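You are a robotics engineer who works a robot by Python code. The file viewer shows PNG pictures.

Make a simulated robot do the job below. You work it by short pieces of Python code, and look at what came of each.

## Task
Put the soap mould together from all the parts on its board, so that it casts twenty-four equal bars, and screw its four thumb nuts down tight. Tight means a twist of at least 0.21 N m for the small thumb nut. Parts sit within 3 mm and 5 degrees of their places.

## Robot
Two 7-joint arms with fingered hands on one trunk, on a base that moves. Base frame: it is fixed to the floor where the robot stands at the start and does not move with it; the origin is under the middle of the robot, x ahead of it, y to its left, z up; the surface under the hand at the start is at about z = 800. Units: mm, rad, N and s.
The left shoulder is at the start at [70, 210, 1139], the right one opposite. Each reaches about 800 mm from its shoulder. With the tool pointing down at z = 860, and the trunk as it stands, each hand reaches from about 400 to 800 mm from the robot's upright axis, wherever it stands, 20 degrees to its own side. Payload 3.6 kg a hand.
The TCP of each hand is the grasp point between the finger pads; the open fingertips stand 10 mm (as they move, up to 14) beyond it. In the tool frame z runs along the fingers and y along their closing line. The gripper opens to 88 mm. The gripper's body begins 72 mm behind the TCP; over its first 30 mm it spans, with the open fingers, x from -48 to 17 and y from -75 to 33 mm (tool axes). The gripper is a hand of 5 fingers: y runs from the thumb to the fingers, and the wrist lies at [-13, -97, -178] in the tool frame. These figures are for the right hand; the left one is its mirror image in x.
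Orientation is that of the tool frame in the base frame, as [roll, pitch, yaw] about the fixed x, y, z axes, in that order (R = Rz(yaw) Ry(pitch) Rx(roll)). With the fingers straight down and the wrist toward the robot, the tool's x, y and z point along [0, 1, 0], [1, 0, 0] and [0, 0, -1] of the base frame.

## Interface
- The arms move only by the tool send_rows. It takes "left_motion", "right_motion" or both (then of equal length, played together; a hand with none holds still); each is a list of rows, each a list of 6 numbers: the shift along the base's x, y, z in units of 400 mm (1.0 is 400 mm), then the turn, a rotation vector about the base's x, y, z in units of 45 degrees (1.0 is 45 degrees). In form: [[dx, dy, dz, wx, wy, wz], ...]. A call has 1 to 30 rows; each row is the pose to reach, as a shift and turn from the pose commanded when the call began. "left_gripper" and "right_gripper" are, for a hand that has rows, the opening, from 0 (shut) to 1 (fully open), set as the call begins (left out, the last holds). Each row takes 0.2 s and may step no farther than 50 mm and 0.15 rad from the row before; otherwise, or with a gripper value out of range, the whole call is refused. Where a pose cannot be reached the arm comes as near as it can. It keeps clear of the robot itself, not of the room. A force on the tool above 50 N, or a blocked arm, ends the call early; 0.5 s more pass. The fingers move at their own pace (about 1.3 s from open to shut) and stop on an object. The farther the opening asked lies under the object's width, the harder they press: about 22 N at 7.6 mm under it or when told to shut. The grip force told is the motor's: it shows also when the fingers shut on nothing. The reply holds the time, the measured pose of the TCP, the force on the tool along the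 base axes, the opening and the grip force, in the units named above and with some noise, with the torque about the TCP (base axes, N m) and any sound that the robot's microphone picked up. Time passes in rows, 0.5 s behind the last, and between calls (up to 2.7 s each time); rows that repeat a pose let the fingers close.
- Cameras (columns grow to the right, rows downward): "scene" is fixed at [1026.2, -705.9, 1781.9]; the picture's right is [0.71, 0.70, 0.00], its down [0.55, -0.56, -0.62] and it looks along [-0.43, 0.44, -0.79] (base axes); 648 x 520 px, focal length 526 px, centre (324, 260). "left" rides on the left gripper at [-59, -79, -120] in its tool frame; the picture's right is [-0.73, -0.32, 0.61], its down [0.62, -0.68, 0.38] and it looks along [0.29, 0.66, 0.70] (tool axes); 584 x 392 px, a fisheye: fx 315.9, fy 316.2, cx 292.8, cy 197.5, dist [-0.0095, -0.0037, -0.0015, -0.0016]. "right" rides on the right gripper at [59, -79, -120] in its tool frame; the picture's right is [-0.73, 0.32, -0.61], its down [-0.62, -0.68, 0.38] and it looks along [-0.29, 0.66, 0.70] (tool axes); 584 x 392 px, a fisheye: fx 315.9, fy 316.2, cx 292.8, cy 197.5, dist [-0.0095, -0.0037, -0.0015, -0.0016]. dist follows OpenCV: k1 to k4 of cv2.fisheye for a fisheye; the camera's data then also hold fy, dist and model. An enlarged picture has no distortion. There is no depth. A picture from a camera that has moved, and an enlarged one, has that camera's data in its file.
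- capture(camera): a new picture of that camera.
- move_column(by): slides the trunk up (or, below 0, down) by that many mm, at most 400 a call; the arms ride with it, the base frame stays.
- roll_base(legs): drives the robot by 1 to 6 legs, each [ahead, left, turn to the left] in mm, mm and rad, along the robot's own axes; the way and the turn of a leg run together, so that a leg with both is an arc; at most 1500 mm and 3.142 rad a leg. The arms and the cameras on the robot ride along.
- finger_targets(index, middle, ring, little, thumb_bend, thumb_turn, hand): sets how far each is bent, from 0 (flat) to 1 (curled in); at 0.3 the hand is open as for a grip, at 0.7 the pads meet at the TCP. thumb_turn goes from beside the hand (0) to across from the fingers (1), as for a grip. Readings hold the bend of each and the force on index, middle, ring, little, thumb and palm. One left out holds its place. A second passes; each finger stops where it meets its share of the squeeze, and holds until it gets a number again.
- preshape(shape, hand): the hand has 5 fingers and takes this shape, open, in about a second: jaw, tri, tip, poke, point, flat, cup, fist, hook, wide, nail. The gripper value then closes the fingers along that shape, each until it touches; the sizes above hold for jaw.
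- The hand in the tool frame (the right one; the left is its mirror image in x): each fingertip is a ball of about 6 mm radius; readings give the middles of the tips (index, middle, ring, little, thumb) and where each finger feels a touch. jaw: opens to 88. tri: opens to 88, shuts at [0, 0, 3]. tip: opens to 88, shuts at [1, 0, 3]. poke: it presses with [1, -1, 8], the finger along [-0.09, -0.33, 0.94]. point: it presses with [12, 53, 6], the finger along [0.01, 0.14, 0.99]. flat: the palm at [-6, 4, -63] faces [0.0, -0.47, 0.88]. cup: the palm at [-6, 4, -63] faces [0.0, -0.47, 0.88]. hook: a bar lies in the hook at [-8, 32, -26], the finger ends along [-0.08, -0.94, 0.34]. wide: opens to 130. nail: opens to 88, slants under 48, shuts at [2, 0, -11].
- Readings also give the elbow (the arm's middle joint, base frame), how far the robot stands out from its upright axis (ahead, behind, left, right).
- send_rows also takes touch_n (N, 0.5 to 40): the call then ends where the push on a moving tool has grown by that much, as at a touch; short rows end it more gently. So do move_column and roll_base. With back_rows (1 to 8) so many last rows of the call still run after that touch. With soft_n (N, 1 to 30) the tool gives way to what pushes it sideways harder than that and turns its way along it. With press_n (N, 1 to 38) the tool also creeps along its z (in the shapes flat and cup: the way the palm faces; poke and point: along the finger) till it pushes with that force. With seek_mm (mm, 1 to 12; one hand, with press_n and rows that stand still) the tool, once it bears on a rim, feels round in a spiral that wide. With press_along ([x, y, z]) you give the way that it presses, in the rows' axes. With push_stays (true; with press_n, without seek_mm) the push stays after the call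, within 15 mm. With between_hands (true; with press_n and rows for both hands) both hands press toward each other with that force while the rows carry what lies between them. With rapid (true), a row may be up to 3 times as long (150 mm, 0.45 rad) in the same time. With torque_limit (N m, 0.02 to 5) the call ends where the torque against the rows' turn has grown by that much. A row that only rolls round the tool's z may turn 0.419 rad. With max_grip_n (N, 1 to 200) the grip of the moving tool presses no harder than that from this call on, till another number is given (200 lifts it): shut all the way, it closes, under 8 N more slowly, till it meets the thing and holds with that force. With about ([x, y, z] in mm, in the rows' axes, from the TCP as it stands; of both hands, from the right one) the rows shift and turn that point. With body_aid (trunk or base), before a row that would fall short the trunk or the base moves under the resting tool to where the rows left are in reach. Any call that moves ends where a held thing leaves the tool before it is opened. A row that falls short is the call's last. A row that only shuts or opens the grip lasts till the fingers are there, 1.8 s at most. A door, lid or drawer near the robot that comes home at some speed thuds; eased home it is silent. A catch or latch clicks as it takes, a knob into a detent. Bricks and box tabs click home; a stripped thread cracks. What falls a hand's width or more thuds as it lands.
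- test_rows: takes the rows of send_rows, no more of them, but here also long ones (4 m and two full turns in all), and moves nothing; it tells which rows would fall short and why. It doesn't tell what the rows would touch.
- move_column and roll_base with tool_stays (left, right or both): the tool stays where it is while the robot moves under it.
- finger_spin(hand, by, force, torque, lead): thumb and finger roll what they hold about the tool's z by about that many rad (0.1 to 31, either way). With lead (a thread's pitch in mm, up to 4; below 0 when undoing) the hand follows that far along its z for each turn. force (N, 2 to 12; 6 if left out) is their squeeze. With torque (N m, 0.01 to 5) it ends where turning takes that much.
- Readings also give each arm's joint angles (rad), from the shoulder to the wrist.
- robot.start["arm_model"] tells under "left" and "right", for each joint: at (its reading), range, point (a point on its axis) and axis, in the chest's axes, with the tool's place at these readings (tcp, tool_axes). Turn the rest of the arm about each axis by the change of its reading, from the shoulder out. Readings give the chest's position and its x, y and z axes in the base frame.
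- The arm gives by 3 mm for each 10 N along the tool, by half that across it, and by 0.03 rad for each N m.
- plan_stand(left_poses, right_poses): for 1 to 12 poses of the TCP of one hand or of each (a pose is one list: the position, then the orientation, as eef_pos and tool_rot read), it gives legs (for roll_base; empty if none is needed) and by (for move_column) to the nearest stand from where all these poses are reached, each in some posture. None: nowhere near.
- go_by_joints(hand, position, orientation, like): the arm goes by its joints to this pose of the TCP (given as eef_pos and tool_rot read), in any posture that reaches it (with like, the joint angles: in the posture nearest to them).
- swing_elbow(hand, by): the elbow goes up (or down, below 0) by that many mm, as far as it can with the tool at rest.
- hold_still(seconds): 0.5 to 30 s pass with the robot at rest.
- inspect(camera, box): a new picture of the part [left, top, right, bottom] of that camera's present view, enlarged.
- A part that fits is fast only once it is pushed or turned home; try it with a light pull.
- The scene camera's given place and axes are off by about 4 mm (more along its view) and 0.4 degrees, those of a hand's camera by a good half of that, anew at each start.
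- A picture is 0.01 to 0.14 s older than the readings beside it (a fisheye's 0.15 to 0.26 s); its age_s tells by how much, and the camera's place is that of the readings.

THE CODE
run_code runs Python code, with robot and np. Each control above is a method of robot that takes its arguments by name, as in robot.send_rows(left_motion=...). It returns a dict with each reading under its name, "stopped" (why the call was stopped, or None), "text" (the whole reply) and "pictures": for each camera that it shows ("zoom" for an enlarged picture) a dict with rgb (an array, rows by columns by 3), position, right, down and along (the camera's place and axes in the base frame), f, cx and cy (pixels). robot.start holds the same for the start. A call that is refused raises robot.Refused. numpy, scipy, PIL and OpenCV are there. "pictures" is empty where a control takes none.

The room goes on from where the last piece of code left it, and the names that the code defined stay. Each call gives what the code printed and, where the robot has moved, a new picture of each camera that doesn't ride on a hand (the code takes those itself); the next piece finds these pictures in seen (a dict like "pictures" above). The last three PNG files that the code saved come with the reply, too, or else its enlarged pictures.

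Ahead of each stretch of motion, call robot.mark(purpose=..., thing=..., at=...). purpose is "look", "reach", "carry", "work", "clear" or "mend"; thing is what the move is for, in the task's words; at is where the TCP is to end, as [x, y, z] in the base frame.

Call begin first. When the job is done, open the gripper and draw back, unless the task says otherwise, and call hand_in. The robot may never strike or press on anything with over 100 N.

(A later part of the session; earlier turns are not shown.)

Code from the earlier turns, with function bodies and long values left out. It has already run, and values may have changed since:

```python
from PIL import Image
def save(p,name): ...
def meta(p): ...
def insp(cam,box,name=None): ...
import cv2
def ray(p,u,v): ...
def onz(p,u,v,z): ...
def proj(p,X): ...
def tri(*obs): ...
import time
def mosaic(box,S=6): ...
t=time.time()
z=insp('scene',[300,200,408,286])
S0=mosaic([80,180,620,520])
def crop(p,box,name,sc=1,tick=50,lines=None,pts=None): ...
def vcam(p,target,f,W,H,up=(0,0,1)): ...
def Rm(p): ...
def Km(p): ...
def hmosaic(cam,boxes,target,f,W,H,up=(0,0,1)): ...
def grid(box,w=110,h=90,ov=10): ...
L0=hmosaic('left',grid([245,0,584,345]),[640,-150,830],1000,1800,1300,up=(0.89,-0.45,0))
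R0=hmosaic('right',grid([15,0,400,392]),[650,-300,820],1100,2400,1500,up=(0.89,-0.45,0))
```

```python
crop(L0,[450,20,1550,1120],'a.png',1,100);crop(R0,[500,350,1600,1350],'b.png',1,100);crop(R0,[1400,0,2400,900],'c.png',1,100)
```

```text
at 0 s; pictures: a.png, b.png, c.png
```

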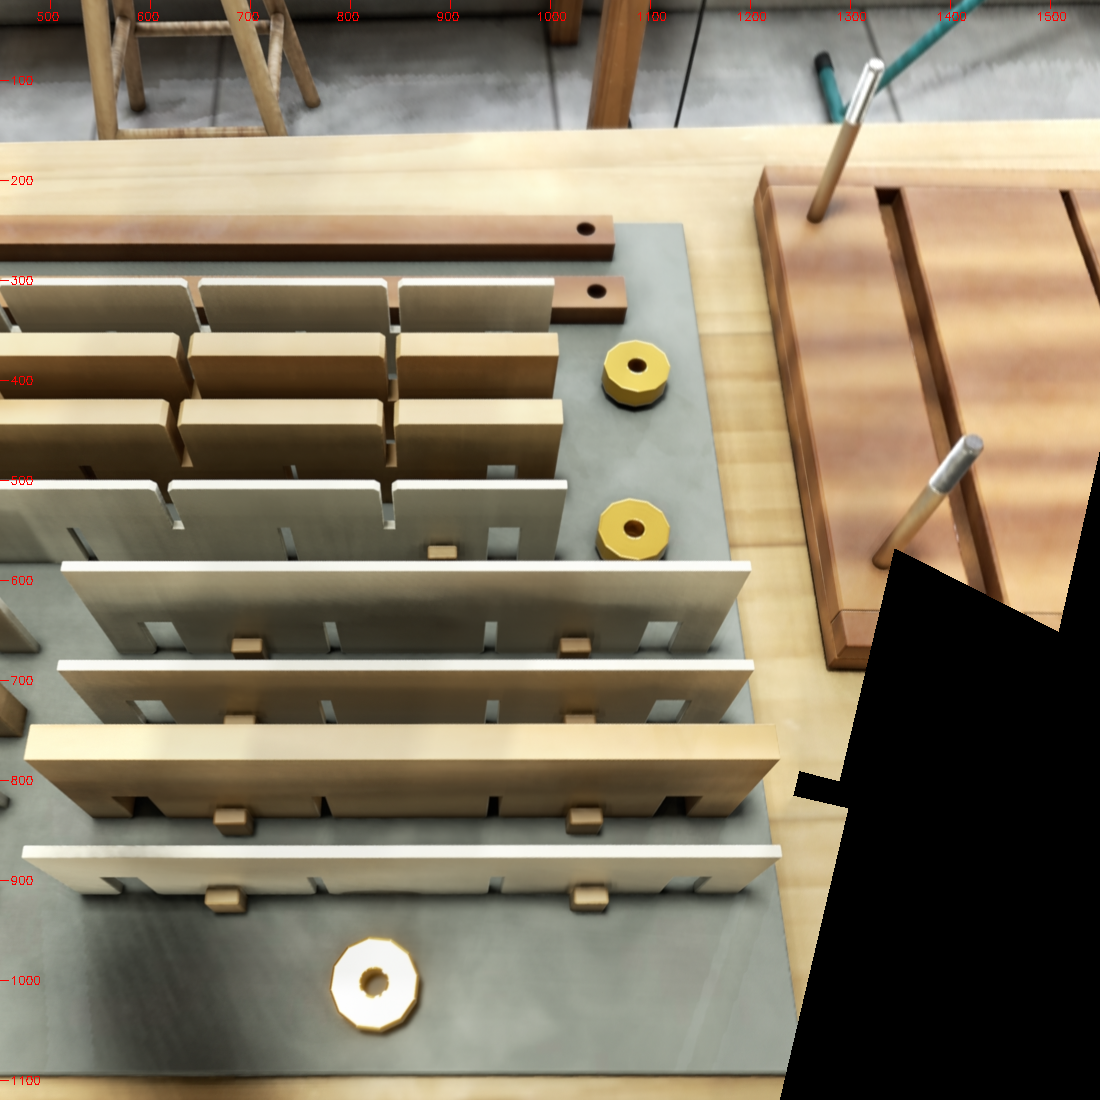

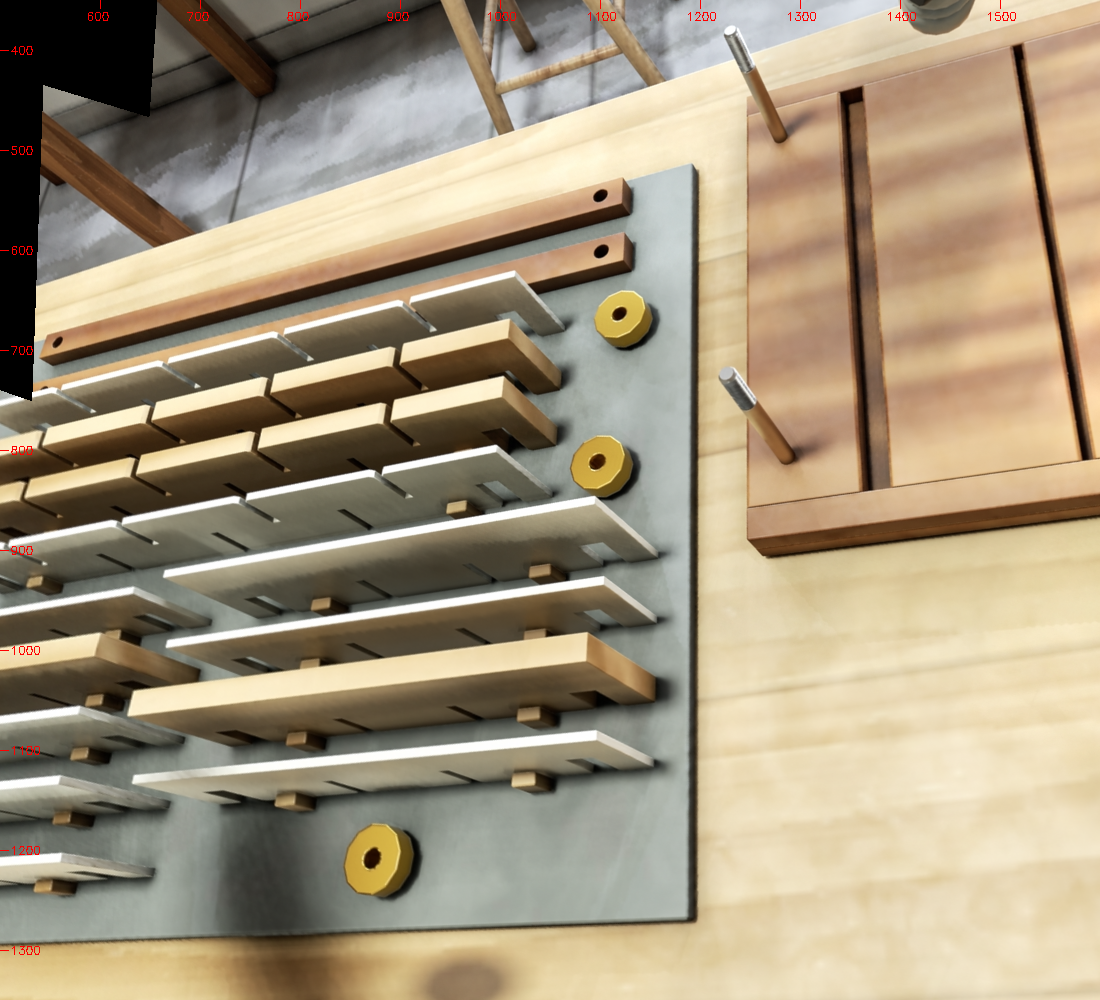

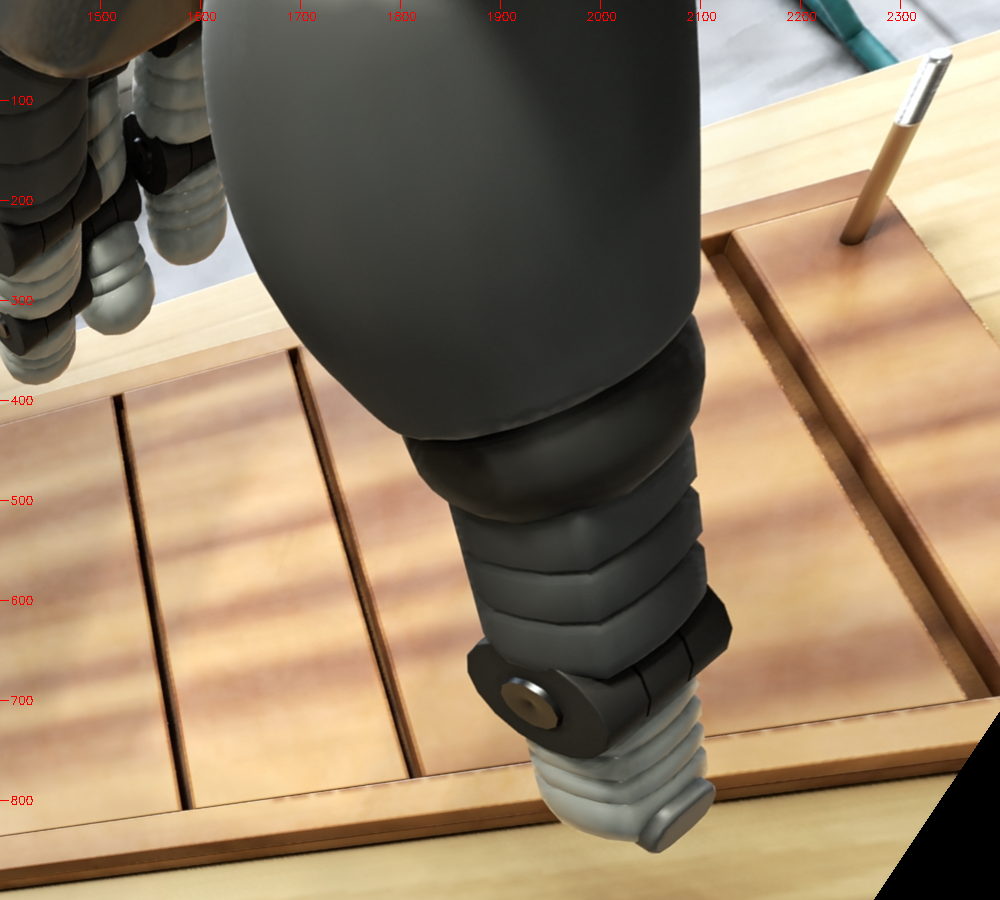

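```python
from scipy.optimize import least_squares
from scipy.spatial.transform import Rotation as Rot
def adj(p,x):
    q=dict(p); R=Rot.from_rotvec(x[3:6]).as_matrix(); M=Rm(p)
    q['position']=np.array(p['position'])+x[:3]
    q['right'],q['down'],q['along']=R@M[0],R@M[1],R@M[2]
    return q
obs={
'nut0':{'S':(1769,372),'L':(824,1002),'R':(872,1208)},
'nut1':{'S':(1690,810),'L':(1084,548),'R':(1097,811)},
'nut2':{'S':(1758,1024),'L':(1087,385),'R':(1119.5,663.5)},
'b1r':{'S':(1853,1138),'L':(1046.5,311),'R':(1101,601)},
'b2r':{'S':(1910,1246),'L':(1035.5,249),'R':(1100.5,545.5)},
'b2l':{'S':(3032,879),'L':(176.5,248.5),'R':(557.5,692)},
'cfr':{'S':(1777,1366),'L':(1133,243.5),'R':(1192,514.5)},
'cnr':{'S':(1400,440),'R':(1189,1267)},
'sfl':{'S':(1593,1245),'L':(1326,85),'R':(1231,381)},
'snl':{'S':(1406,722),'L':(1423,462),'R':(1227,723)},
'sfr':{'S':(116,1685),'R':(2340,55)},
'g1f':{'S':(1488,1455),'L':(1337,207),'R':(1351,439)},
'g1n':{'S':(1285,824),'R':(1376,839)},
'g2f':{'S':(1213,1539),'L':(1514,210),'R':(1517,395)},
'g2n':{'S':(1042,890),'R':(1585,810)},
'g3f':{'S':(940,1624),'R':(1693,348)},
'g3n':{'S':(803,953),'R':(1817,777)},
'g5f':{'S':(357,1803),'R':(2115,236)},
'g5n':{'S':(291,1092),'R':(2385,698)},
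'A4r':{'S':(1573,637),'L':(1200,586),'R':(1096,850)},
'A4l':{'S':(2190,466),'L':(512,586.5),'R':(665,923)},
'A1r':{'S':(1486,455),'L':(1230,871),'R':(1097,1083)},
'A1l':{'S':(2072,299),'L':(473,871),'R':(633,1128)},
}
cams={'S':S0,'L':L0,'R':R0}; names=list(obs)
X0=np.array([tri(*[(cams[c],*uv) for c,uv in obs[n].items()])[0] for n in names])
sig={'S':(4,.007),'L':(2.5,.005),'R':(2.5,.005)}
lev=[['nut0','nut1','nut2'],['b1r','b2r','b2l'],['cfr','cnr'],['sfl','snl','sfr'],['g1f','g1n','g2f','g2n','g3f','g3n','g5f','g5n'],['A4r','A4l'],['A1r','A1l']]
def res(x):
    r=[];C={}
    for i,c in enumerate('SLR'):
        C[c]=adj(cams[c],x[6*i:6*i+6]); r+=list(x[6*i:6*i+3]/sig[c][0])+list(x[6*i+3:6*i+6]/sig[c][1])
    X=x[18:].reshape(-1,3)
    for n,Xn in zip(names,X):
        for c,uv in obs[n].items(): r+=list((proj(C[c],Xn)[0]-uv)/1.0)
    for g in lev:
        zz=np.array([X[names.index(n),2] for n in g]); r+=list((zz-zz.mean())/.2)
    return np.array(r)
s=least_squares(res,np.r_[np.zeros(18),X0.ravel()],loss='soft_l1',x_scale='jac')
x=s.x;print(np.sqrt(np.mean(res(x)**2)))
for i,c in enumerate('SLR'): print(c,x[6*i:6*i+3],np.degrees(x[6*i+3:6*i+6]).round(2).tolist())
P=dict(zip(names,x[18:].reshape(-1,3)))
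xS=x[:6].copy(); Sc=adj(S0,xS); Lc=adj(L0,x[6:12]); Rc=adj(R0,x[12:18])
d=P['b2l']-P['b2r']; th0=np.arctan2(d[1],d[0]); print(np.degrees(th0))
U=np.array([np.cos(th0),np.sin(th0),0]);V=np.array([U[1],-U[0],0])
for n in names: print(n,P[n],'vu',round(P[n]@V,1),round(P[n]@U,1),{c:(proj({'S':Sc,'L':Lc,'R':Rc}[c],P[n])[0]-uv).round(1).tolist() for c,uv in obs[n].items()})
```

```text
0.6089050846054963
S [-5.3 -6.6 -0.3] [-0.51, 0.18, 0.18]
L [1.2 1.1 0.2] [-0.02, 0.02, 0.12]
R [ 0.2  0.4 -0.1] [-0.11, 0.0, 0.18]
63.31049996995648
nut0 [538.9 -68.5 820.8] vu 512.3 180.9 {'S': [0.0, -0.2], 'L': [-0.4, 0.1], 'R': [0.8, -0.2]}
nut1 [ 653.1 -240.1  820.8] vu 691.4 78.8 {'S': [-0.0, -0.1], 'L': [-0.4, 0.1], 'R': [0.6, -0.1]}
nut2 [ 726.7 -286.7  820.7] vu 778.1 70.3 {'S': [0.0, -0.4], 'L': [-0.1, -0.1], 'R': [0.2, -0.5]}
b1r [ 776.3 -294.9  817.5] vu 826.1 85.2 {'S': [-0.1, -0.0], 'L': [-0.3, -0.0], 'R': [0.2, -0.1]}
b2r [ 814.3 -311.   817.4] vu 867.2 87.9 {'S': [-0.2, -0.1], 'L': [-0.1, -0.3], 'R': [-0.1, -0.1]}
b2l [1005.7   69.7  817.5] vu 867.2 514.0 {'S': [-0.3, 0.5], 'L': [-0.5, 0.7], 'R': [-0.3, -0.5]}
cfr [ 807.4 -366.7  803.6] vu 886.1 35.0 {'S': [0.1, -0.5], 'L': [-0.5, 0.1], 'R': [1.7, -1.6]}
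cnr [ 449.6 -186.   803.7] vu 485.3 35.8 {'S': [-0.6, 1.0], 'R': [-1.0, 0.4]}
sfl [ 765.5 -411.9  902. ] vu 868.9 -24.2 {'S': [0.0, -0.0], 'L': [0.3, -0.1], 'R': [-0.3, -0.0]}
snl [ 593.8 -321.   902. ] vu 674.7 -20.1 {'S': [-0.2, -0.2], 'L': [-0.4, -0.1], 'R': [0.3, -0.0]}
sfr [ 566.5 -788.   902. ] vu 860.1 -449.6 {'S': [-0.1, 0.0], 'R': [-0.1, 0.1]}
g1f [ 766.8 -457.8  822.1] vu 890.8 -64.6 {'S': [0.3, 0.1], 'L': [0.8, 0.3], 'R': [-0.3, -0.1]}
g1n [ 555.3 -345.8  822.1] vu 651.4 -59.6 {'S': [0.1, 0.1], 'R': [0.0, 0.2]}
g2f [ 725.4 -535.6  822.1] vu 888.7 -152.7 {'S': [-0.0, 0.2], 'L': [0.5, 0.1], 'R': [-0.6, 0.3]}
g2n [ 514.3 -423.6  822. ] vu 649.7 -147.5 {'S': [0.6, -0.5], 'R': [0.8, -0.4]}
g3f [ 685.9 -610.7  822.1] vu 887.1 -237.5 {'S': [-0.2, 0.1], 'R': [-0.3, 0.2]}
g3n [ 474.4 -498.5  822.1] vu 647.8 -232.3 {'S': [-1.1, 0.5], 'R': [-1.3, 0.7]}
g5f [ 605.1 -763.   822.1] vu 883.3 -410.0 {'S': [-0.4, 0.2], 'R': [-0.4, 0.8]}
g5n [ 394.8 -650.4  822. ] vu 644.8 -403.8 {'S': [4.4, -0.6], 'R': [1.2, -1.8]}
A4r [ 597.1 -243.   874.2] vu 642.6 51.1 {'S': [0.2, 1.1], 'L': [0.5, 0.6], 'R': [-0.9, 0.1]}
A4l [704.4 -30.2 874.1] vu 642.9 289.4 {'S': [0.2, -0.5], 'L': [0.3, -0.3], 'R': [-0.0, 0.0]}
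A1r [ 511.5 -199.9  862.2] vu 546.8 51.2 {'S': [-0.2, 0.4], 'L': [0.1, -0.5], 'R': [-0.4, 1.2]}
A1l [618.5  13.1 862.2] vu 546.8 289.5 {'S': [0.5, -1.0], 'L': [0.2, -0.2], 'R': [0.9, 0.1]}
at 0 s; pictures: none, as the robot has not moved
```

```python
Z=np.array([0,0,1.])
def W_(v,u,z): return v*V+u*U+z*Z
def ortho(p,O,ea,eb,ar,br,sc=4,tick=10,name=None):
    a=np.arange(ar[0],ar[1],np.sign(ar[1]-ar[0])/sc); b=np.arange(br[0],br[1],np.sign(br[1]-br[0])/sc)
    A,B=np.meshgrid(a,b); X=O+A[...,None]*ea+B[...,None]*eb
    q=proj(p,X.reshape(-1,3)).reshape(A.shape+(2,)).astype(np.float32)
    im=cv2.remap(p['rgb'],q[...,0],q[...,1],cv2.INTER_CUBIC).copy()
    if tick:
        for t in np.arange(np.ceil(min(ar)/tick)*tick,max(ar),tick):
            x=int(round(abs(t-ar[0])*sc)); cv2.line(im,(x,0),(x,6),(255,0,0),1)
            if round(t/tick)%2==0: cv2.putText(im,'%g'%t,(x-12,17),0,.36,(255,0,0),1)
        for t in np.arange(np.ceil(min(br)/tick)*tick,max(br),tick):
            y=int(round(abs(t-br[0])*sc)); cv2.line(im,(0,y),(6,y),(255,0,0),1); cv2.putText(im,'%g'%t,(8,y+4),0,.36,(255,0,0),1)
    if name: Image.fromarray(im).save(name)
    return im
def vu(X): X=np.array(X); return np.array([X@V,X@U,X[...,2]]).T
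# near-end corners of each plate: bottom (on the board) and top, on the camera's side
ends={'A1':((1489,549),(1489,458)),'A2':((1520,621),(1520,514)),'A3':((1546,681),(1546,590)),'A4':((1574,749),(1576,641)),
'B0':((2096,314),(2115,222)),'B1':((2133,372),(2156,259)),'B2':((2167,431),(2195,320)),'B3':((2208,500),(2238,391)),'B4':((2241,553),(2266,467)),
'L1':((1771,797),(1779,708)),'L2':((1810,884),(1819,799)),'L3':((1847,963),(1860,881)),'L4':((1882,1037),(1894,953))}
for n,(b,t) in ends.items():
    B=onz(Sc,*b,803.7); o,d=ray(Sc,*t); s_=((B-o)[:2]@d[:2])/(d[:2]@d[:2]); print(n,vu(B),vu(o+s_*d))
ims=[ortho(Sc,W_(645,0,0),U,Z,(40,300),(885,795)),ortho(Lc,W_(641,0,0),U,Z,(40,300),(885,795))]
Image.fromarray(np.vstack(ims)).save('a.png')
```

```text
A1 [547.   52.2 803.7] [547.1  52.4 860.5]
A2 [582.9  52.5 803.7] [582.8  52.1 870.8]
A3 [611.9  52.7 803.7] [611.7  52.  861.8]
A4 [643.6  52.4 803.7] [643.4  51.9 873.1]
B0 [514.1 324.6 803.7] [513.7 324.  858.9]
B1 [546.8 325.4 803.7] [545.7 323.8 871.1]
B2 [578.6 324.8 803.7] [578.2 324.2 870.8]
B3 [614.8 324.5 803.7] [614.4 324.  870.3]
B4 [642.  324.9 803.7] [641.6 324.4 857.1]
L1 [686.1 113.2 803.7] [685.6 112.1 861.7]
L2 [724.4 112.8 803.7] [723.7 111.6 860.2]
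L3 [758.  112.9 803.7] [757.7 112.5 859.6]
L4 [788.5 113.2 803.7] [787.6 111.8 861.6]
at 0 s; pictures: a.png
```

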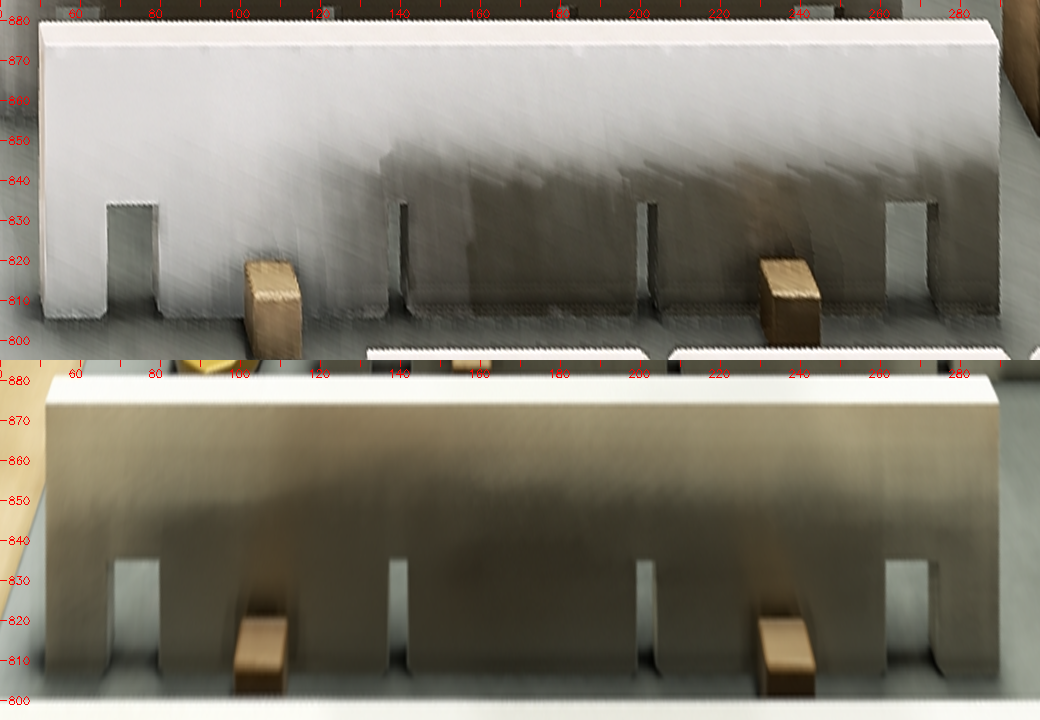

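```python
sc0=adj(robot.start['pictures']['scene'],xS)
for nm,px in dict(n1=(0,300),n2=(521,158),f1=(648,352),f2=(190,519),e=(648,296)).items(): print(nm,vu(onz(sc0,*px,802)))
a=insp('scene',[150,60,400,260],'a.png'); b=insp('scene',[400,320,648,520],'b.png'); c=insp('right',[0,200,200,392],'c.png')
ca=adj(a,xS)
```

```text
n1 [ 383.9 -668.   802. ]
n2 [349. 681. 802.]
f1 [954.2 610.6 802. ]
f2 [ 967.5 -339.8  802. ]
e [839.4 703.7 802. ]
at 0 s; pictures: a.png, b.png, c.png
```

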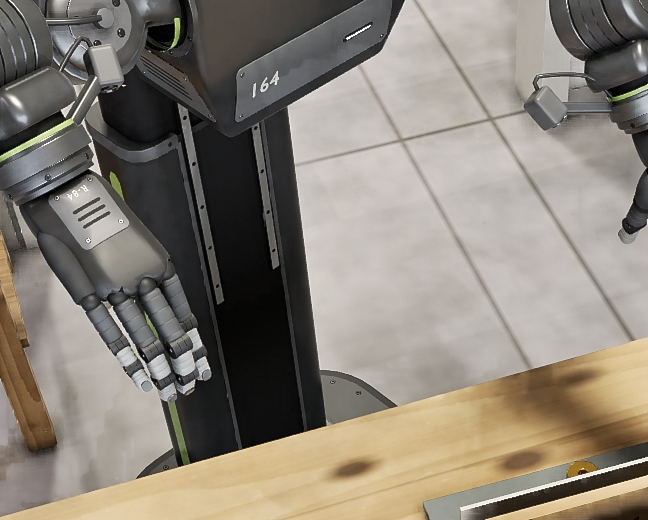

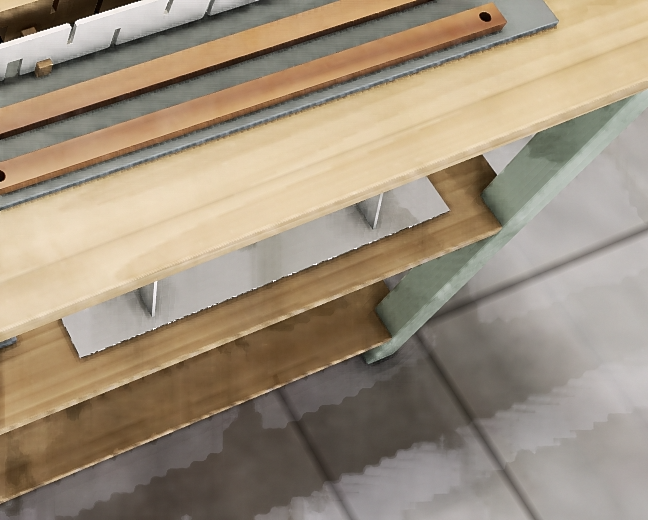

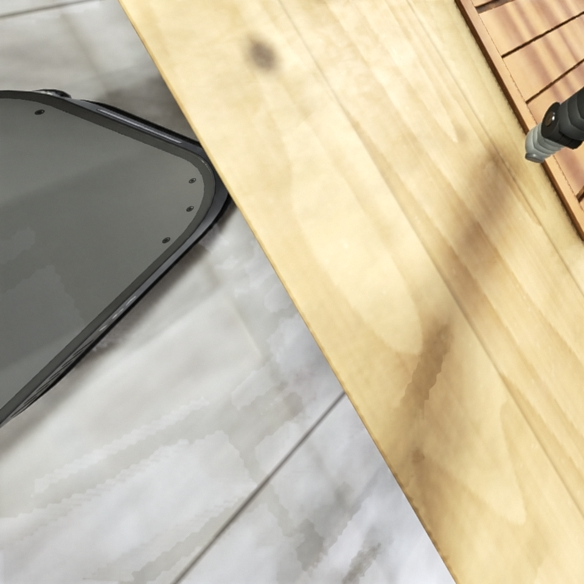

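```python
cc=adj(c,x[12:18]); cb=adj(b,xS)
for z in (0,100,150,200,250):
    print(z,[onz(cc,*q,z)[:2].round().tolist() for q in [(0,92),(100,103),(190,135),(222,175),(225,205),(195,245),(100,335),(10,420)]],[onz(ca,*q,z)[:2].round().tolist() for q in [(325,370),(360,380),(398,405),(140,472),(170,450)]])
print('leg foot',vu(onz(cb,369,362,0)),vu(onz(cb,395,350,0)))
Bf=onz(cb,369,362,0)
for q in [(390,340),(501,230),(640,95)]:
    o,d=ray(cb,*q); s_=((Bf-o)[:2]@d[:2])/(d[:2]@d[:2]); print(vu(o+s_*d))
AM=robot.start['arm_model']
def fk(h,q):
    m=AM[h];R=np.eye(3);t=np.zeros(3);ax=[];pt=[]
    for i in range(7):
        a=R@np.array(m['axis'][i]);a/=np.linalg.norm(a);p=R@np.array(m['point'][i])+t;ax.append(a);pt.append(p)
        Ri=Rot.from_rotvec(a*(q[i]-m['at'][i])).as_matrix();R=Ri@R;t=Ri@(t-p)+p
    return R@np.array(m['tcp'])+t,R@np.array(m['tool_axes']).T,np.array(ax),np.array(pt)
for h in AM:
    p,R,ax,pt=fk(h,AM[h]['at']);print(h,[(R.T@(q-p)).round().tolist() for q in pt[4:]],(ax[4:]@R).round(2).tolist(),np.linalg.norm(pt[3]-pt[1]),np.linalg.norm(pt[5]-pt[3]))
    q=np.array(AM[h]['at']);q[3]=.035;pt=fk(h,q)[3];print('max',np.linalg.norm(pt[5]-pt[1]))
    p,R,ax,pt=fk(h,np.zeros(7));print(pt,ax)
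```

```text
0 [[167.0, 284.0], [210.0, 161.0], [219.0, -17.0], [174.0, -141.0], [127.0, -199.0], [51.0, -215.0], [-95.0, -208.0], [-199.0, -202.0]] [[-364.0, 336.0], [-301.0, 364.0], [-208.0, 369.0], [-411.0, -45.0], [-414.0, 22.0]]
100 [[180.0, 235.0], [219.0, 121.0], [228.0, -42.0], [187.0, -156.0], [143.0, -209.0], [74.0, -225.0], [-61.0, -218.0], [-156.0, -213.0]] [[-287.0, 277.0], [-227.0, 303.0], [-139.0, 309.0], [-331.0, -82.0], [-333.0, -20.0]]
150 [[187.0, 210.0], [224.0, 102.0], [232.0, -55.0], [193.0, -164.0], [152.0, -215.0], [85.0, -230.0], [-44.0, -223.0], [-135.0, -218.0]] [[-248.0, 248.0], [-190.0, 273.0], [-105.0, 278.0], [-290.0, -101.0], [-293.0, -40.0]]
200 [[193.0, 186.0], [229.0, 82.0], [237.0, -68.0], [199.0, -172.0], [160.0, -220.0], [96.0, -234.0], [-28.0, -228.0], [-114.0, -223.0]] [[-209.0, 219.0], [-153.0, 243.0], [-70.0, 248.0], [-250.0, -120.0], [-253.0, -61.0]]
250 [[200.0, 161.0], [234.0, 62.0], [241.0, -80.0], [205.0, -179.0], [168.0, -226.0], [107.0, -239.0], [-11.0, -233.0], [-93.0, -228.0]] [[-170.0, 189.0], [-116.0, 213.0], [-36.0, 218.0], [-210.0, -138.0], [-212.0, -81.0]]
leg foot [939.9 657.9   0. ] [937.5 697.5   0. ]
[938.9 657.5  83.5]
[938.6 657.4 428.6]
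[939.7 657.8 726.1]
left [[203.0, -152.0, -175.0], [13.0, -97.0, -178.0], [13.0, -64.0, -134.0]] [[0.96, -0.28, 0.01], [-0.23, -0.78, 0.59], [0.0, -0.6, -0.8]] 308.07955141489026 292.6814992444859
max 598.8542444723007
[[  67.4  143.9    0.1]
 [  67.4  211.9    0. ]
 [  67.6  211.7  -91.9]
 [  97.2  211.5 -306.6]
 [  68.3  211.4 -399.8]
 [  68.7  211.1 -597.9]
 [  68.8  211.  -652.9]] [[ 0. -1.  0.]
 [ 1. -0.  0.]
 [-0.  0.  1.]
 [-0. -1.  0.]
 [-0.  0.  1.]
 [-0. -1.  0.]
 [-0.  0.  1.]]
right [[-85.0, -280.0, -155.0], [-13.0, -97.0, -178.0], [-13.0, -64.0, -134.0]] [[0.37, 0.92, -0.12], [-0.91, 0.33, -0.25], [0.0, 0.6, 0.8]] 308.1356032658349 292.5913190783349
max 598.8268244342845
[[  67.4 -140.8    0.5]
 [  67.4 -208.7    0.6]
 [  67.6 -208.8  -91.4]
 [  97.2 -209.2 -306.1]
 [  68.4 -209.2 -399.3]
 [  68.9 -209.5 -597.3]
 [  69.  -209.6 -652.4]] [[ 0. -1.  0.]
 [-1.  0. -0.]
 [ 0. -0. -1.]
 [-0. -1.  0.]
 [ 0. -0. -1.]
 [ 0. -1.  0.]
 [ 0. -0. -1.]]
at 0 s; pictures: none, as the robot has not moved
```

```python
def Rtool(y,z=(0,0,-1)):
    z=np.array(z,float);z/=np.linalg.norm(z);y=np.array(y,float);y=y-z*(y@z);y/=np.linalg.norm(y);return np.array([np.cross(y,z),y,z]).T
def rv(v): return Rot.from_rotvec(v).as_matrix()
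def lg(R): return Rot.from_matrix(R).as_rotvec()
LIM={h:np.array(AM[h]['range']) for h in AM}
def best_margin(h,p,R):
    # p,R in chest frame; analytic sweep over the elbow's swivel; returns best margin (rad) of wrist bend / elbow
    sgn=1 if h=='left' else -1
    S=np.array([67.4,210.3*sgn,0]); Wp=p+R@np.array([13*sgn,-97,-178.]); a7=R@np.array([0,.6,.8])
    d=Wp-S;D=np.linalg.norm(d)
    if D>596: return -(D-596)/100,D,None
    e=d/D;l1,l2=308.1,292.6;c=(l1*l1-l2*l2+D*D)/(2*D);r=np.sqrt(max(l1*l1-c*c,0))
    n1=np.cross(e,Z);n1/=np.linalg.norm(n1);n2=np.cross(n1,e);best=(-9,None)
    for ph in np.radians(np.arange(0,360,10)):
        E=S+c*e+r*(np.cos(ph)*n1+np.sin(ph)*n2)
        if (E[1]-S[1])*sgn<-60: continue
        f=(Wp-E)/l2; m=1.414-np.arccos(f@a7)-.1
        if m>best[0]: best=(m,E)
    return best[0],D,best[1]
am=th0-np.radians(1.21); Ua=np.array([np.cos(am),np.sin(am),0]);Va=np.array([Ua[1],-Ua[0],0])
def marg(h,p,R,v0,u0,hd,dz):
    Rb=rv([0,0,hd]);return best_margin(h,Rb.T@(p-W_(v0,u0,1138+dz)),Rb.T@R)
for hd in (0,10,20):
  for dz in (0,60,120):
    print('hd',hd,'dz',dz,' R groove du:',[(du,round(marg('right',W_(768,du,870),Rtool(Ua),90,0,np.radians(hd),dz)[0],2)) for du in range(-350,351,70)])
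for hd in (0,10,20):
  for dz in (0,60,120):
    print('hd',hd,'dz',dz,' L rack du:',[(du,round(marg('left',W_(610,du,860),Rtool(V),90,0,np.radians(hd),dz)[0],2)) for du in range(100,661,70)])
for hd in (0,10,20):
  for dz in (0,60,120):
    print('hd',hd,'dz',dz,' R far du:',[(du,round(marg('right',W_(867,du,865),Rtool(V),90,0,np.radians(hd),dz)[0],2)) for du in range(-490,351,70)])
```

```text
roove du: [(-350, np.float64(-0.18)), (-280, np.float64(-0.11)), (-210, np.float64(0.09)), (-140, np.float64(0.23)), (-70, np.float64(0.34)), (0, np.float64(0.4)), (70, np.float64(0.42)), (140, np.float64(0.38)), (210, np.float64(-0.1)), (280, np.float64(-0.44)), (350, np.float64(-0.84))]
hd 0 dz 60  R groove du: [(-350, np.float64(-0.3)), (-280, np.float64(-0.01)), (-210, np.float64(0.11)), (-140, np.float64(0.26)), (-70, np.float64(0.37)), (0, np.float64(0.43)), (70, np.float64(0.44)), (140, np.float64(0.37)), (210, np.float64(-0.21)), (280, np.float64(-0.55)), (350, np.float64(-0.94))]
hd 0 dz 120  R groove du: [(-350, np.float64(-0.47)), (-280, np.float64(-0.19)), (-210, np.float64(0.05)), (-140, np.float64(0.24)), (-70, np.float64(0.35)), (0, np.float64(0.41)), (70, np.float64(0.39)), (140, np.float64(-0.12)), (210, np.float64(-0.39)), (280, np.float64(-0.71)), (350, np.float64(-1.1))]
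hd 10 dz 0  R groove du: [(-350, np.float64(-0.12)), (-280, np.float64(-0.07)), (-210, np.float64(0.13)), (-140, np.float64(0.28)), (-70, np.float64(0.39)), (0, np.float64(0.48)), (70, np.float64(0.52)), (140, np.float64(0.53)), (210, np.float64(0.47)), (280, np.float64(-0.08)), (350, np.float64(-0.46))]
hd 10 dz 60  R groove du: [(-350, np.float64(-0.23)), (-280, np.float64(-0.07)), (-210, np.float64(0.16)), (-140, np.float64(0.31)), (-70, np.float64(0.43)), (0, np.float64(0.52)), (70, np.float64(0.56)), (140, np.float64(0.56)), (210, np.float64(0.48)), (280, np.float64(-0.19)), (350, np.float64(-0.58))]
hd 10 dz 120  R groove du: [(-350, np.float64(-0.4)), (-280, np.float64(-0.08)), (-210, np.float64(0.13)), (-140, np.float64(0.31)), (-70, np.float64(0.44)), (0, np.float64(0.52)), (70, np.float64(0.56)), (140, np.float64(0.53)), (210, np.float64(-0.05)), (280, np.float64(-0.37)), (350, np.float64(-0.74))]
hd 20 dz 0  R groove du: [(-350, np.float64(-0.14)), (-280, np.float64(-0.1)), (-210, np.float64(0.11)), (-140, np.float64(0.27)), (-70, np.float64(0.41)), (0, np.float64(0.51)), (70, np.float64(0.58)), (140, np.float64(0.61)), (210, np.float64(0.6)), (280, np.float64(0.51)), (350, np.float64(-0.11))]
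hd 20 dz 60  R groove du: [(-350, np.float64(-0.25)), (-280, np.float64(-0.09)), (-210, np.float64(0.15)), (-140, np.float64(0.32)), (-70, np.float64(0.45)), (0, np.float64(0.56)), (70, np.float64(0.62)), (140, np.float64(0.65)), (210, np.float64(0.63)), (280, np.float64(0.52)), (350, np.float64(-0.23))]
hd 20 dz 120  R groove du: [(-350, np.float64(-0.43)), (-280, np.float64(-0.07)), (-210, np.float64(0.13)), (-140, np.float64(0.32)), (-70, np.float64(0.46)), (0, np.float64(0.57)), (70, np.float64(0.63)), (140, np.float64(0.65)), (210, np.float64(0.61)), (280, np.float64(-0.05)), (350, np.float64(-0.4))]
hd 0 dz 0  L rack du: [(100, np.float64(0.54)), (170, np.float64(0.82)), (240, np.float64(1.13)), (310, np.float64(1.24)), (380, np.float64(1.14)), (450, np.float64(0.99)), (520, np.float64(0.78)), (590, np.float64(-0.1)), (660, np.float64(-0.57))]
hd 0 dz 60  L rack du: [(100, np.float64(0.6)), (170, np.float64(0.86)), (240, np.float64(1.15)), (310, np.float64(1.28)), (380, np.float64(1.2)), (450, np.float64(1.03)), (520, np.float64(0.8)), (590, np.float64(-0.23)), (660, np.float64(-0.68))]
hd 0 dz 120  L rack du: [(100, np.float64(0.61)), (170, np.float64(0.83)), (240, np.float64(1.08)), (310, np.float64(1.27)), (380, np.float64(1.21)), (450, np.float64(1.03)), (520, np.float64(-0.01)), (590, np.float64(-0.41)), (660, np.float64(-0.85))]
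hd 10 dz 0  L rack du: [(100, -9), (170, np.float64(0.56)), (240, np.float64(0.91)), (310, np.float64(1.03)), (380, np.float64(1.0)), (450, np.float64(0.83)), (520, np.float64(-0.04)), (590, np.float64(-0.44)), (660, np.float64(-0.9))]
hd 10 dz 60  L rack du: [(100, -9), (170, np.float64(0.57)), (240, np.float64(0.89)), (310, np.float64(1.09)), (380, np.float64(1.04)), (450, np.float64(0.85)), (520, np.float64(-0.17)), (590, np.float64(-0.56)), (660, np.float64(-1.01))]
hd 10 dz 120  L rack du: [(100, -9), (170, np.float64(0.56)), (240, np.float64(0.89)), (310, np.float64(1.07)), (380, np.float64(1.04)), (450, np.float64(-0.02)), (520, np.float64(-0.35)), (590, np.float64(-0.74)), (660, np.float64(-1.17))]
hd 20 dz 0  L rack du: [(100, -9), (170, -9), (240, -9), (310, np.float64(0.61)), (380, np.float64(0.65)), (450, np.float64(-0.07)), (520, np.float64(-0.41)), (590, np.float64(-0.81)), (660, np.float64(-1.26))]
hd 20 dz 60  L rack du: [(100, -9), (170, -9), (240, -9), (310, -9), (380, -9), (450, np.float64(-0.2)), (520, np.float64(-0.53)), (590, np.float64(-0.93)), (660, np.float64(-1.36))]
hd 20 dz 120  L rack du: [(100, -9), (170, -9), (240, -9), (310, -9), (380, np.float64(-0.11)), (450, np.float64(-0.38)), (520, np.float64(-0.71)), (590, np.float64(-1.09)), (660, np.float64(-1.52))]
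hd 0 dz 0  R far du: [(-490, np.float64(-0.4)), (-420, np.float64(-0.05)), (-350, np.float64(0.81)), (-280, np.float64(0.95)), (-210, np.float64(1.03)), (-140, np.float64(1.06)), (-70, np.float64(1.02)), (0, np.float64(0.94)), (70, np.float64(0.79)), (140, np.float64(-0.09)), (210, np.float64(-0.45)), (280, np.float64(-0.86)), (350, np.float64(-1.32))]
hd 0 dz 60  R far du: [(-490, np.float64(-0.52)), (-420, np.float64(-0.17)), (-350, np.float64(0.83)), (-280, np.float64(0.99)), (-210, np.float64(1.08)), (-140, np.float64(1.11)), (-70, np.float64(1.07)), (0, np.float64(0.98)), (70, np.float64(0.8)), (140, np.float64(-0.21)), (210, np.float64(-0.56)), (280, np.float64(-0.97)), (350, np.float64(-1.42))]
hd 0 dz 120  R far du: [(-490, np.float64(-0.68)), (-420, np.float64(-0.35)), (-350, np.float64(-0.08)), (-280, np.float64(0.98)), (-210, np.float64(1.09)), (-140, np.float64(1.12)), (-70, np.float64(1.08)), (0, np.float64(0.95)), (70, np.float64(-0.11)), (140, np.float64(-0.39)), (210, np.float64(-0.73)), (280, np.float64(-1.13)), (350, np.float64(-1.57))]
hd 10 dz 0  R far du: [(-490, np.float64(-0.36)), (-420, np.float64(0.59)), (-350, np.float64(0.86)), (-280, np.float64(1.0)), (-210, np.float64(1.1)), (-140, np.float64(1.14)), (-70, np.float64(1.13)), (0, np.float64(1.08)), (70, np.float64(0.97)), (140, np.float64(0.8)), (210, np.float64(-0.08)), (280, np.float64(-0.49)), (350, np.float64(-0.94))]
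hd 10 dz 60  R far du: [(-490, np.float64(-0.48)), (-420, np.float64(-0.1)), (-350, np.float64(0.88)), (-280, np.float64(1.05)), (-210, np.float64(1.16)), (-140, np.float64(1.21)), (-70, np.float64(1.19)), (0, np.float64(1.13)), (70, np.float64(1.01)), (140, np.float64(0.81)), (210, np.float64(-0.21)), (280, np.float64(-0.6)), (350, np.float64(-1.05))]
hd 10 dz 120  R far du: [(-490, np.float64(-0.65)), (-420, np.float64(-0.28)), (-350, np.float64(0.83)), (-280, np.float64(1.06)), (-210, np.float64(1.18)), (-140, np.float64(1.23)), (-70, np.float64(1.22)), (0, np.float64(1.15)), (70, np.float64(1.01)), (140, np.float64(-0.05)), (210, np.float64(-0.38)), (280, np.float64(-0.77)), (350, np.float64(-1.2))]
hd 20 dz 0  R far du: [(-490, np.float64(-0.42)), (-420, np.float64(0.54)), (-350, np.float64(0.84)), (-280, np.float64(1.01)), (-210, np.float64(1.13)), (-140, np.float64(1.19)), (-70, np.float64(1.22)), (0, np.float64(1.18)), (70, np.float64(1.09)), (140, np.float64(0.96)), (210, np.float64(0.76)), (280, np.float64(-0.13)), (350, np.float64(-0.57))]
hd 20 dz 60  R far du: [(-490, np.float64(-0.53)), (-420, np.float64(-0.12)), (-350, np.float64(0.87)), (-280, np.float64(1.06)), (-210, np.float64(1.18)), (-140, np.float64(1.26)), (-70, np.float64(1.28)), (0, np.float64(1.25)), (70, np.float64(1.15)), (140, np.float64(1.0)), (210, np.float64(0.77)), (280, np.float64(-0.26)), (350, np.float64(-0.69))]
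hd 20 dz 120  R far du: [(-490, np.float64(-0.7)), (-420, np.float64(-0.3)), (-350, np.float64(0.82)), (-280, np.float64(1.07)), (-210, np.float64(1.21)), (-140, np.float64(1.29)), (-70, np.float64(1.3)), (0, np.float64(1.28)), (70, np.float64(1.17)), (140, np.float64(1.0)), (210, np.float64(-0.06)), (280, np.float64(-0.43)), (350, np.float64(-0.85))]
at 0 s; pictures: none, as the robot has not moved
```

```python
Mo=(P['g3f']+P['g3n'])/2; Mo[2]=0; print(Mo, vu(Mo))
def M_(a,b,z): return Mo+a*Ua+b*Va+z*Z
im=ortho(Sc,M_(0,0,822),Ua,Va,(-240,240),(145,-145),sc=2.5,name='a.png')
i1=ortho(Sc,M_(0,0,822),Ua,Va,(70,190),(128,105),sc=8,tick=5);i2=ortho(Sc,M_(0,0,822),Ua,Va,(70,190),(-105,-128),sc=8,tick=5)
i3=ortho(Sc,M_(0,0,822),Ua,Va,(-190,-70),(128,105),sc=8,tick=5);i4=ortho(Sc,M_(0,0,822),Ua,Va,(-190,-70),(-105,-128),sc=8,tick=5)
i5=ortho(Rc,M_(0,0,822),Ua,Va,(70,190),(128,105),sc=8,tick=5);i6=ortho(Rc,M_(0,0,822),Ua,Va,(70,190),(-105,-128),sc=8,tick=5)
Image.fromarray(np.vstack([i1,i2,i3,i4,i5,i6])).save('b.png')
ims=[ortho(Sc,W_(789.5,0,0),U,Z,(100,510),(875,795),sc=3),ortho(Sc,W_(759,0,0),U,Z,(100,510),(885,795),sc=3),ortho(Lc,W_(683,0,0),U,Z,(100,510),(875,795),sc=3)]
Image.fromarray(np.vstack(ims)).save('c.png')
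```

```text
[ 580.2 -554.6    0. ] [ 767.4 -234.9    0. ]
at 0 s; pictures: a.png, b.png, c.png
```

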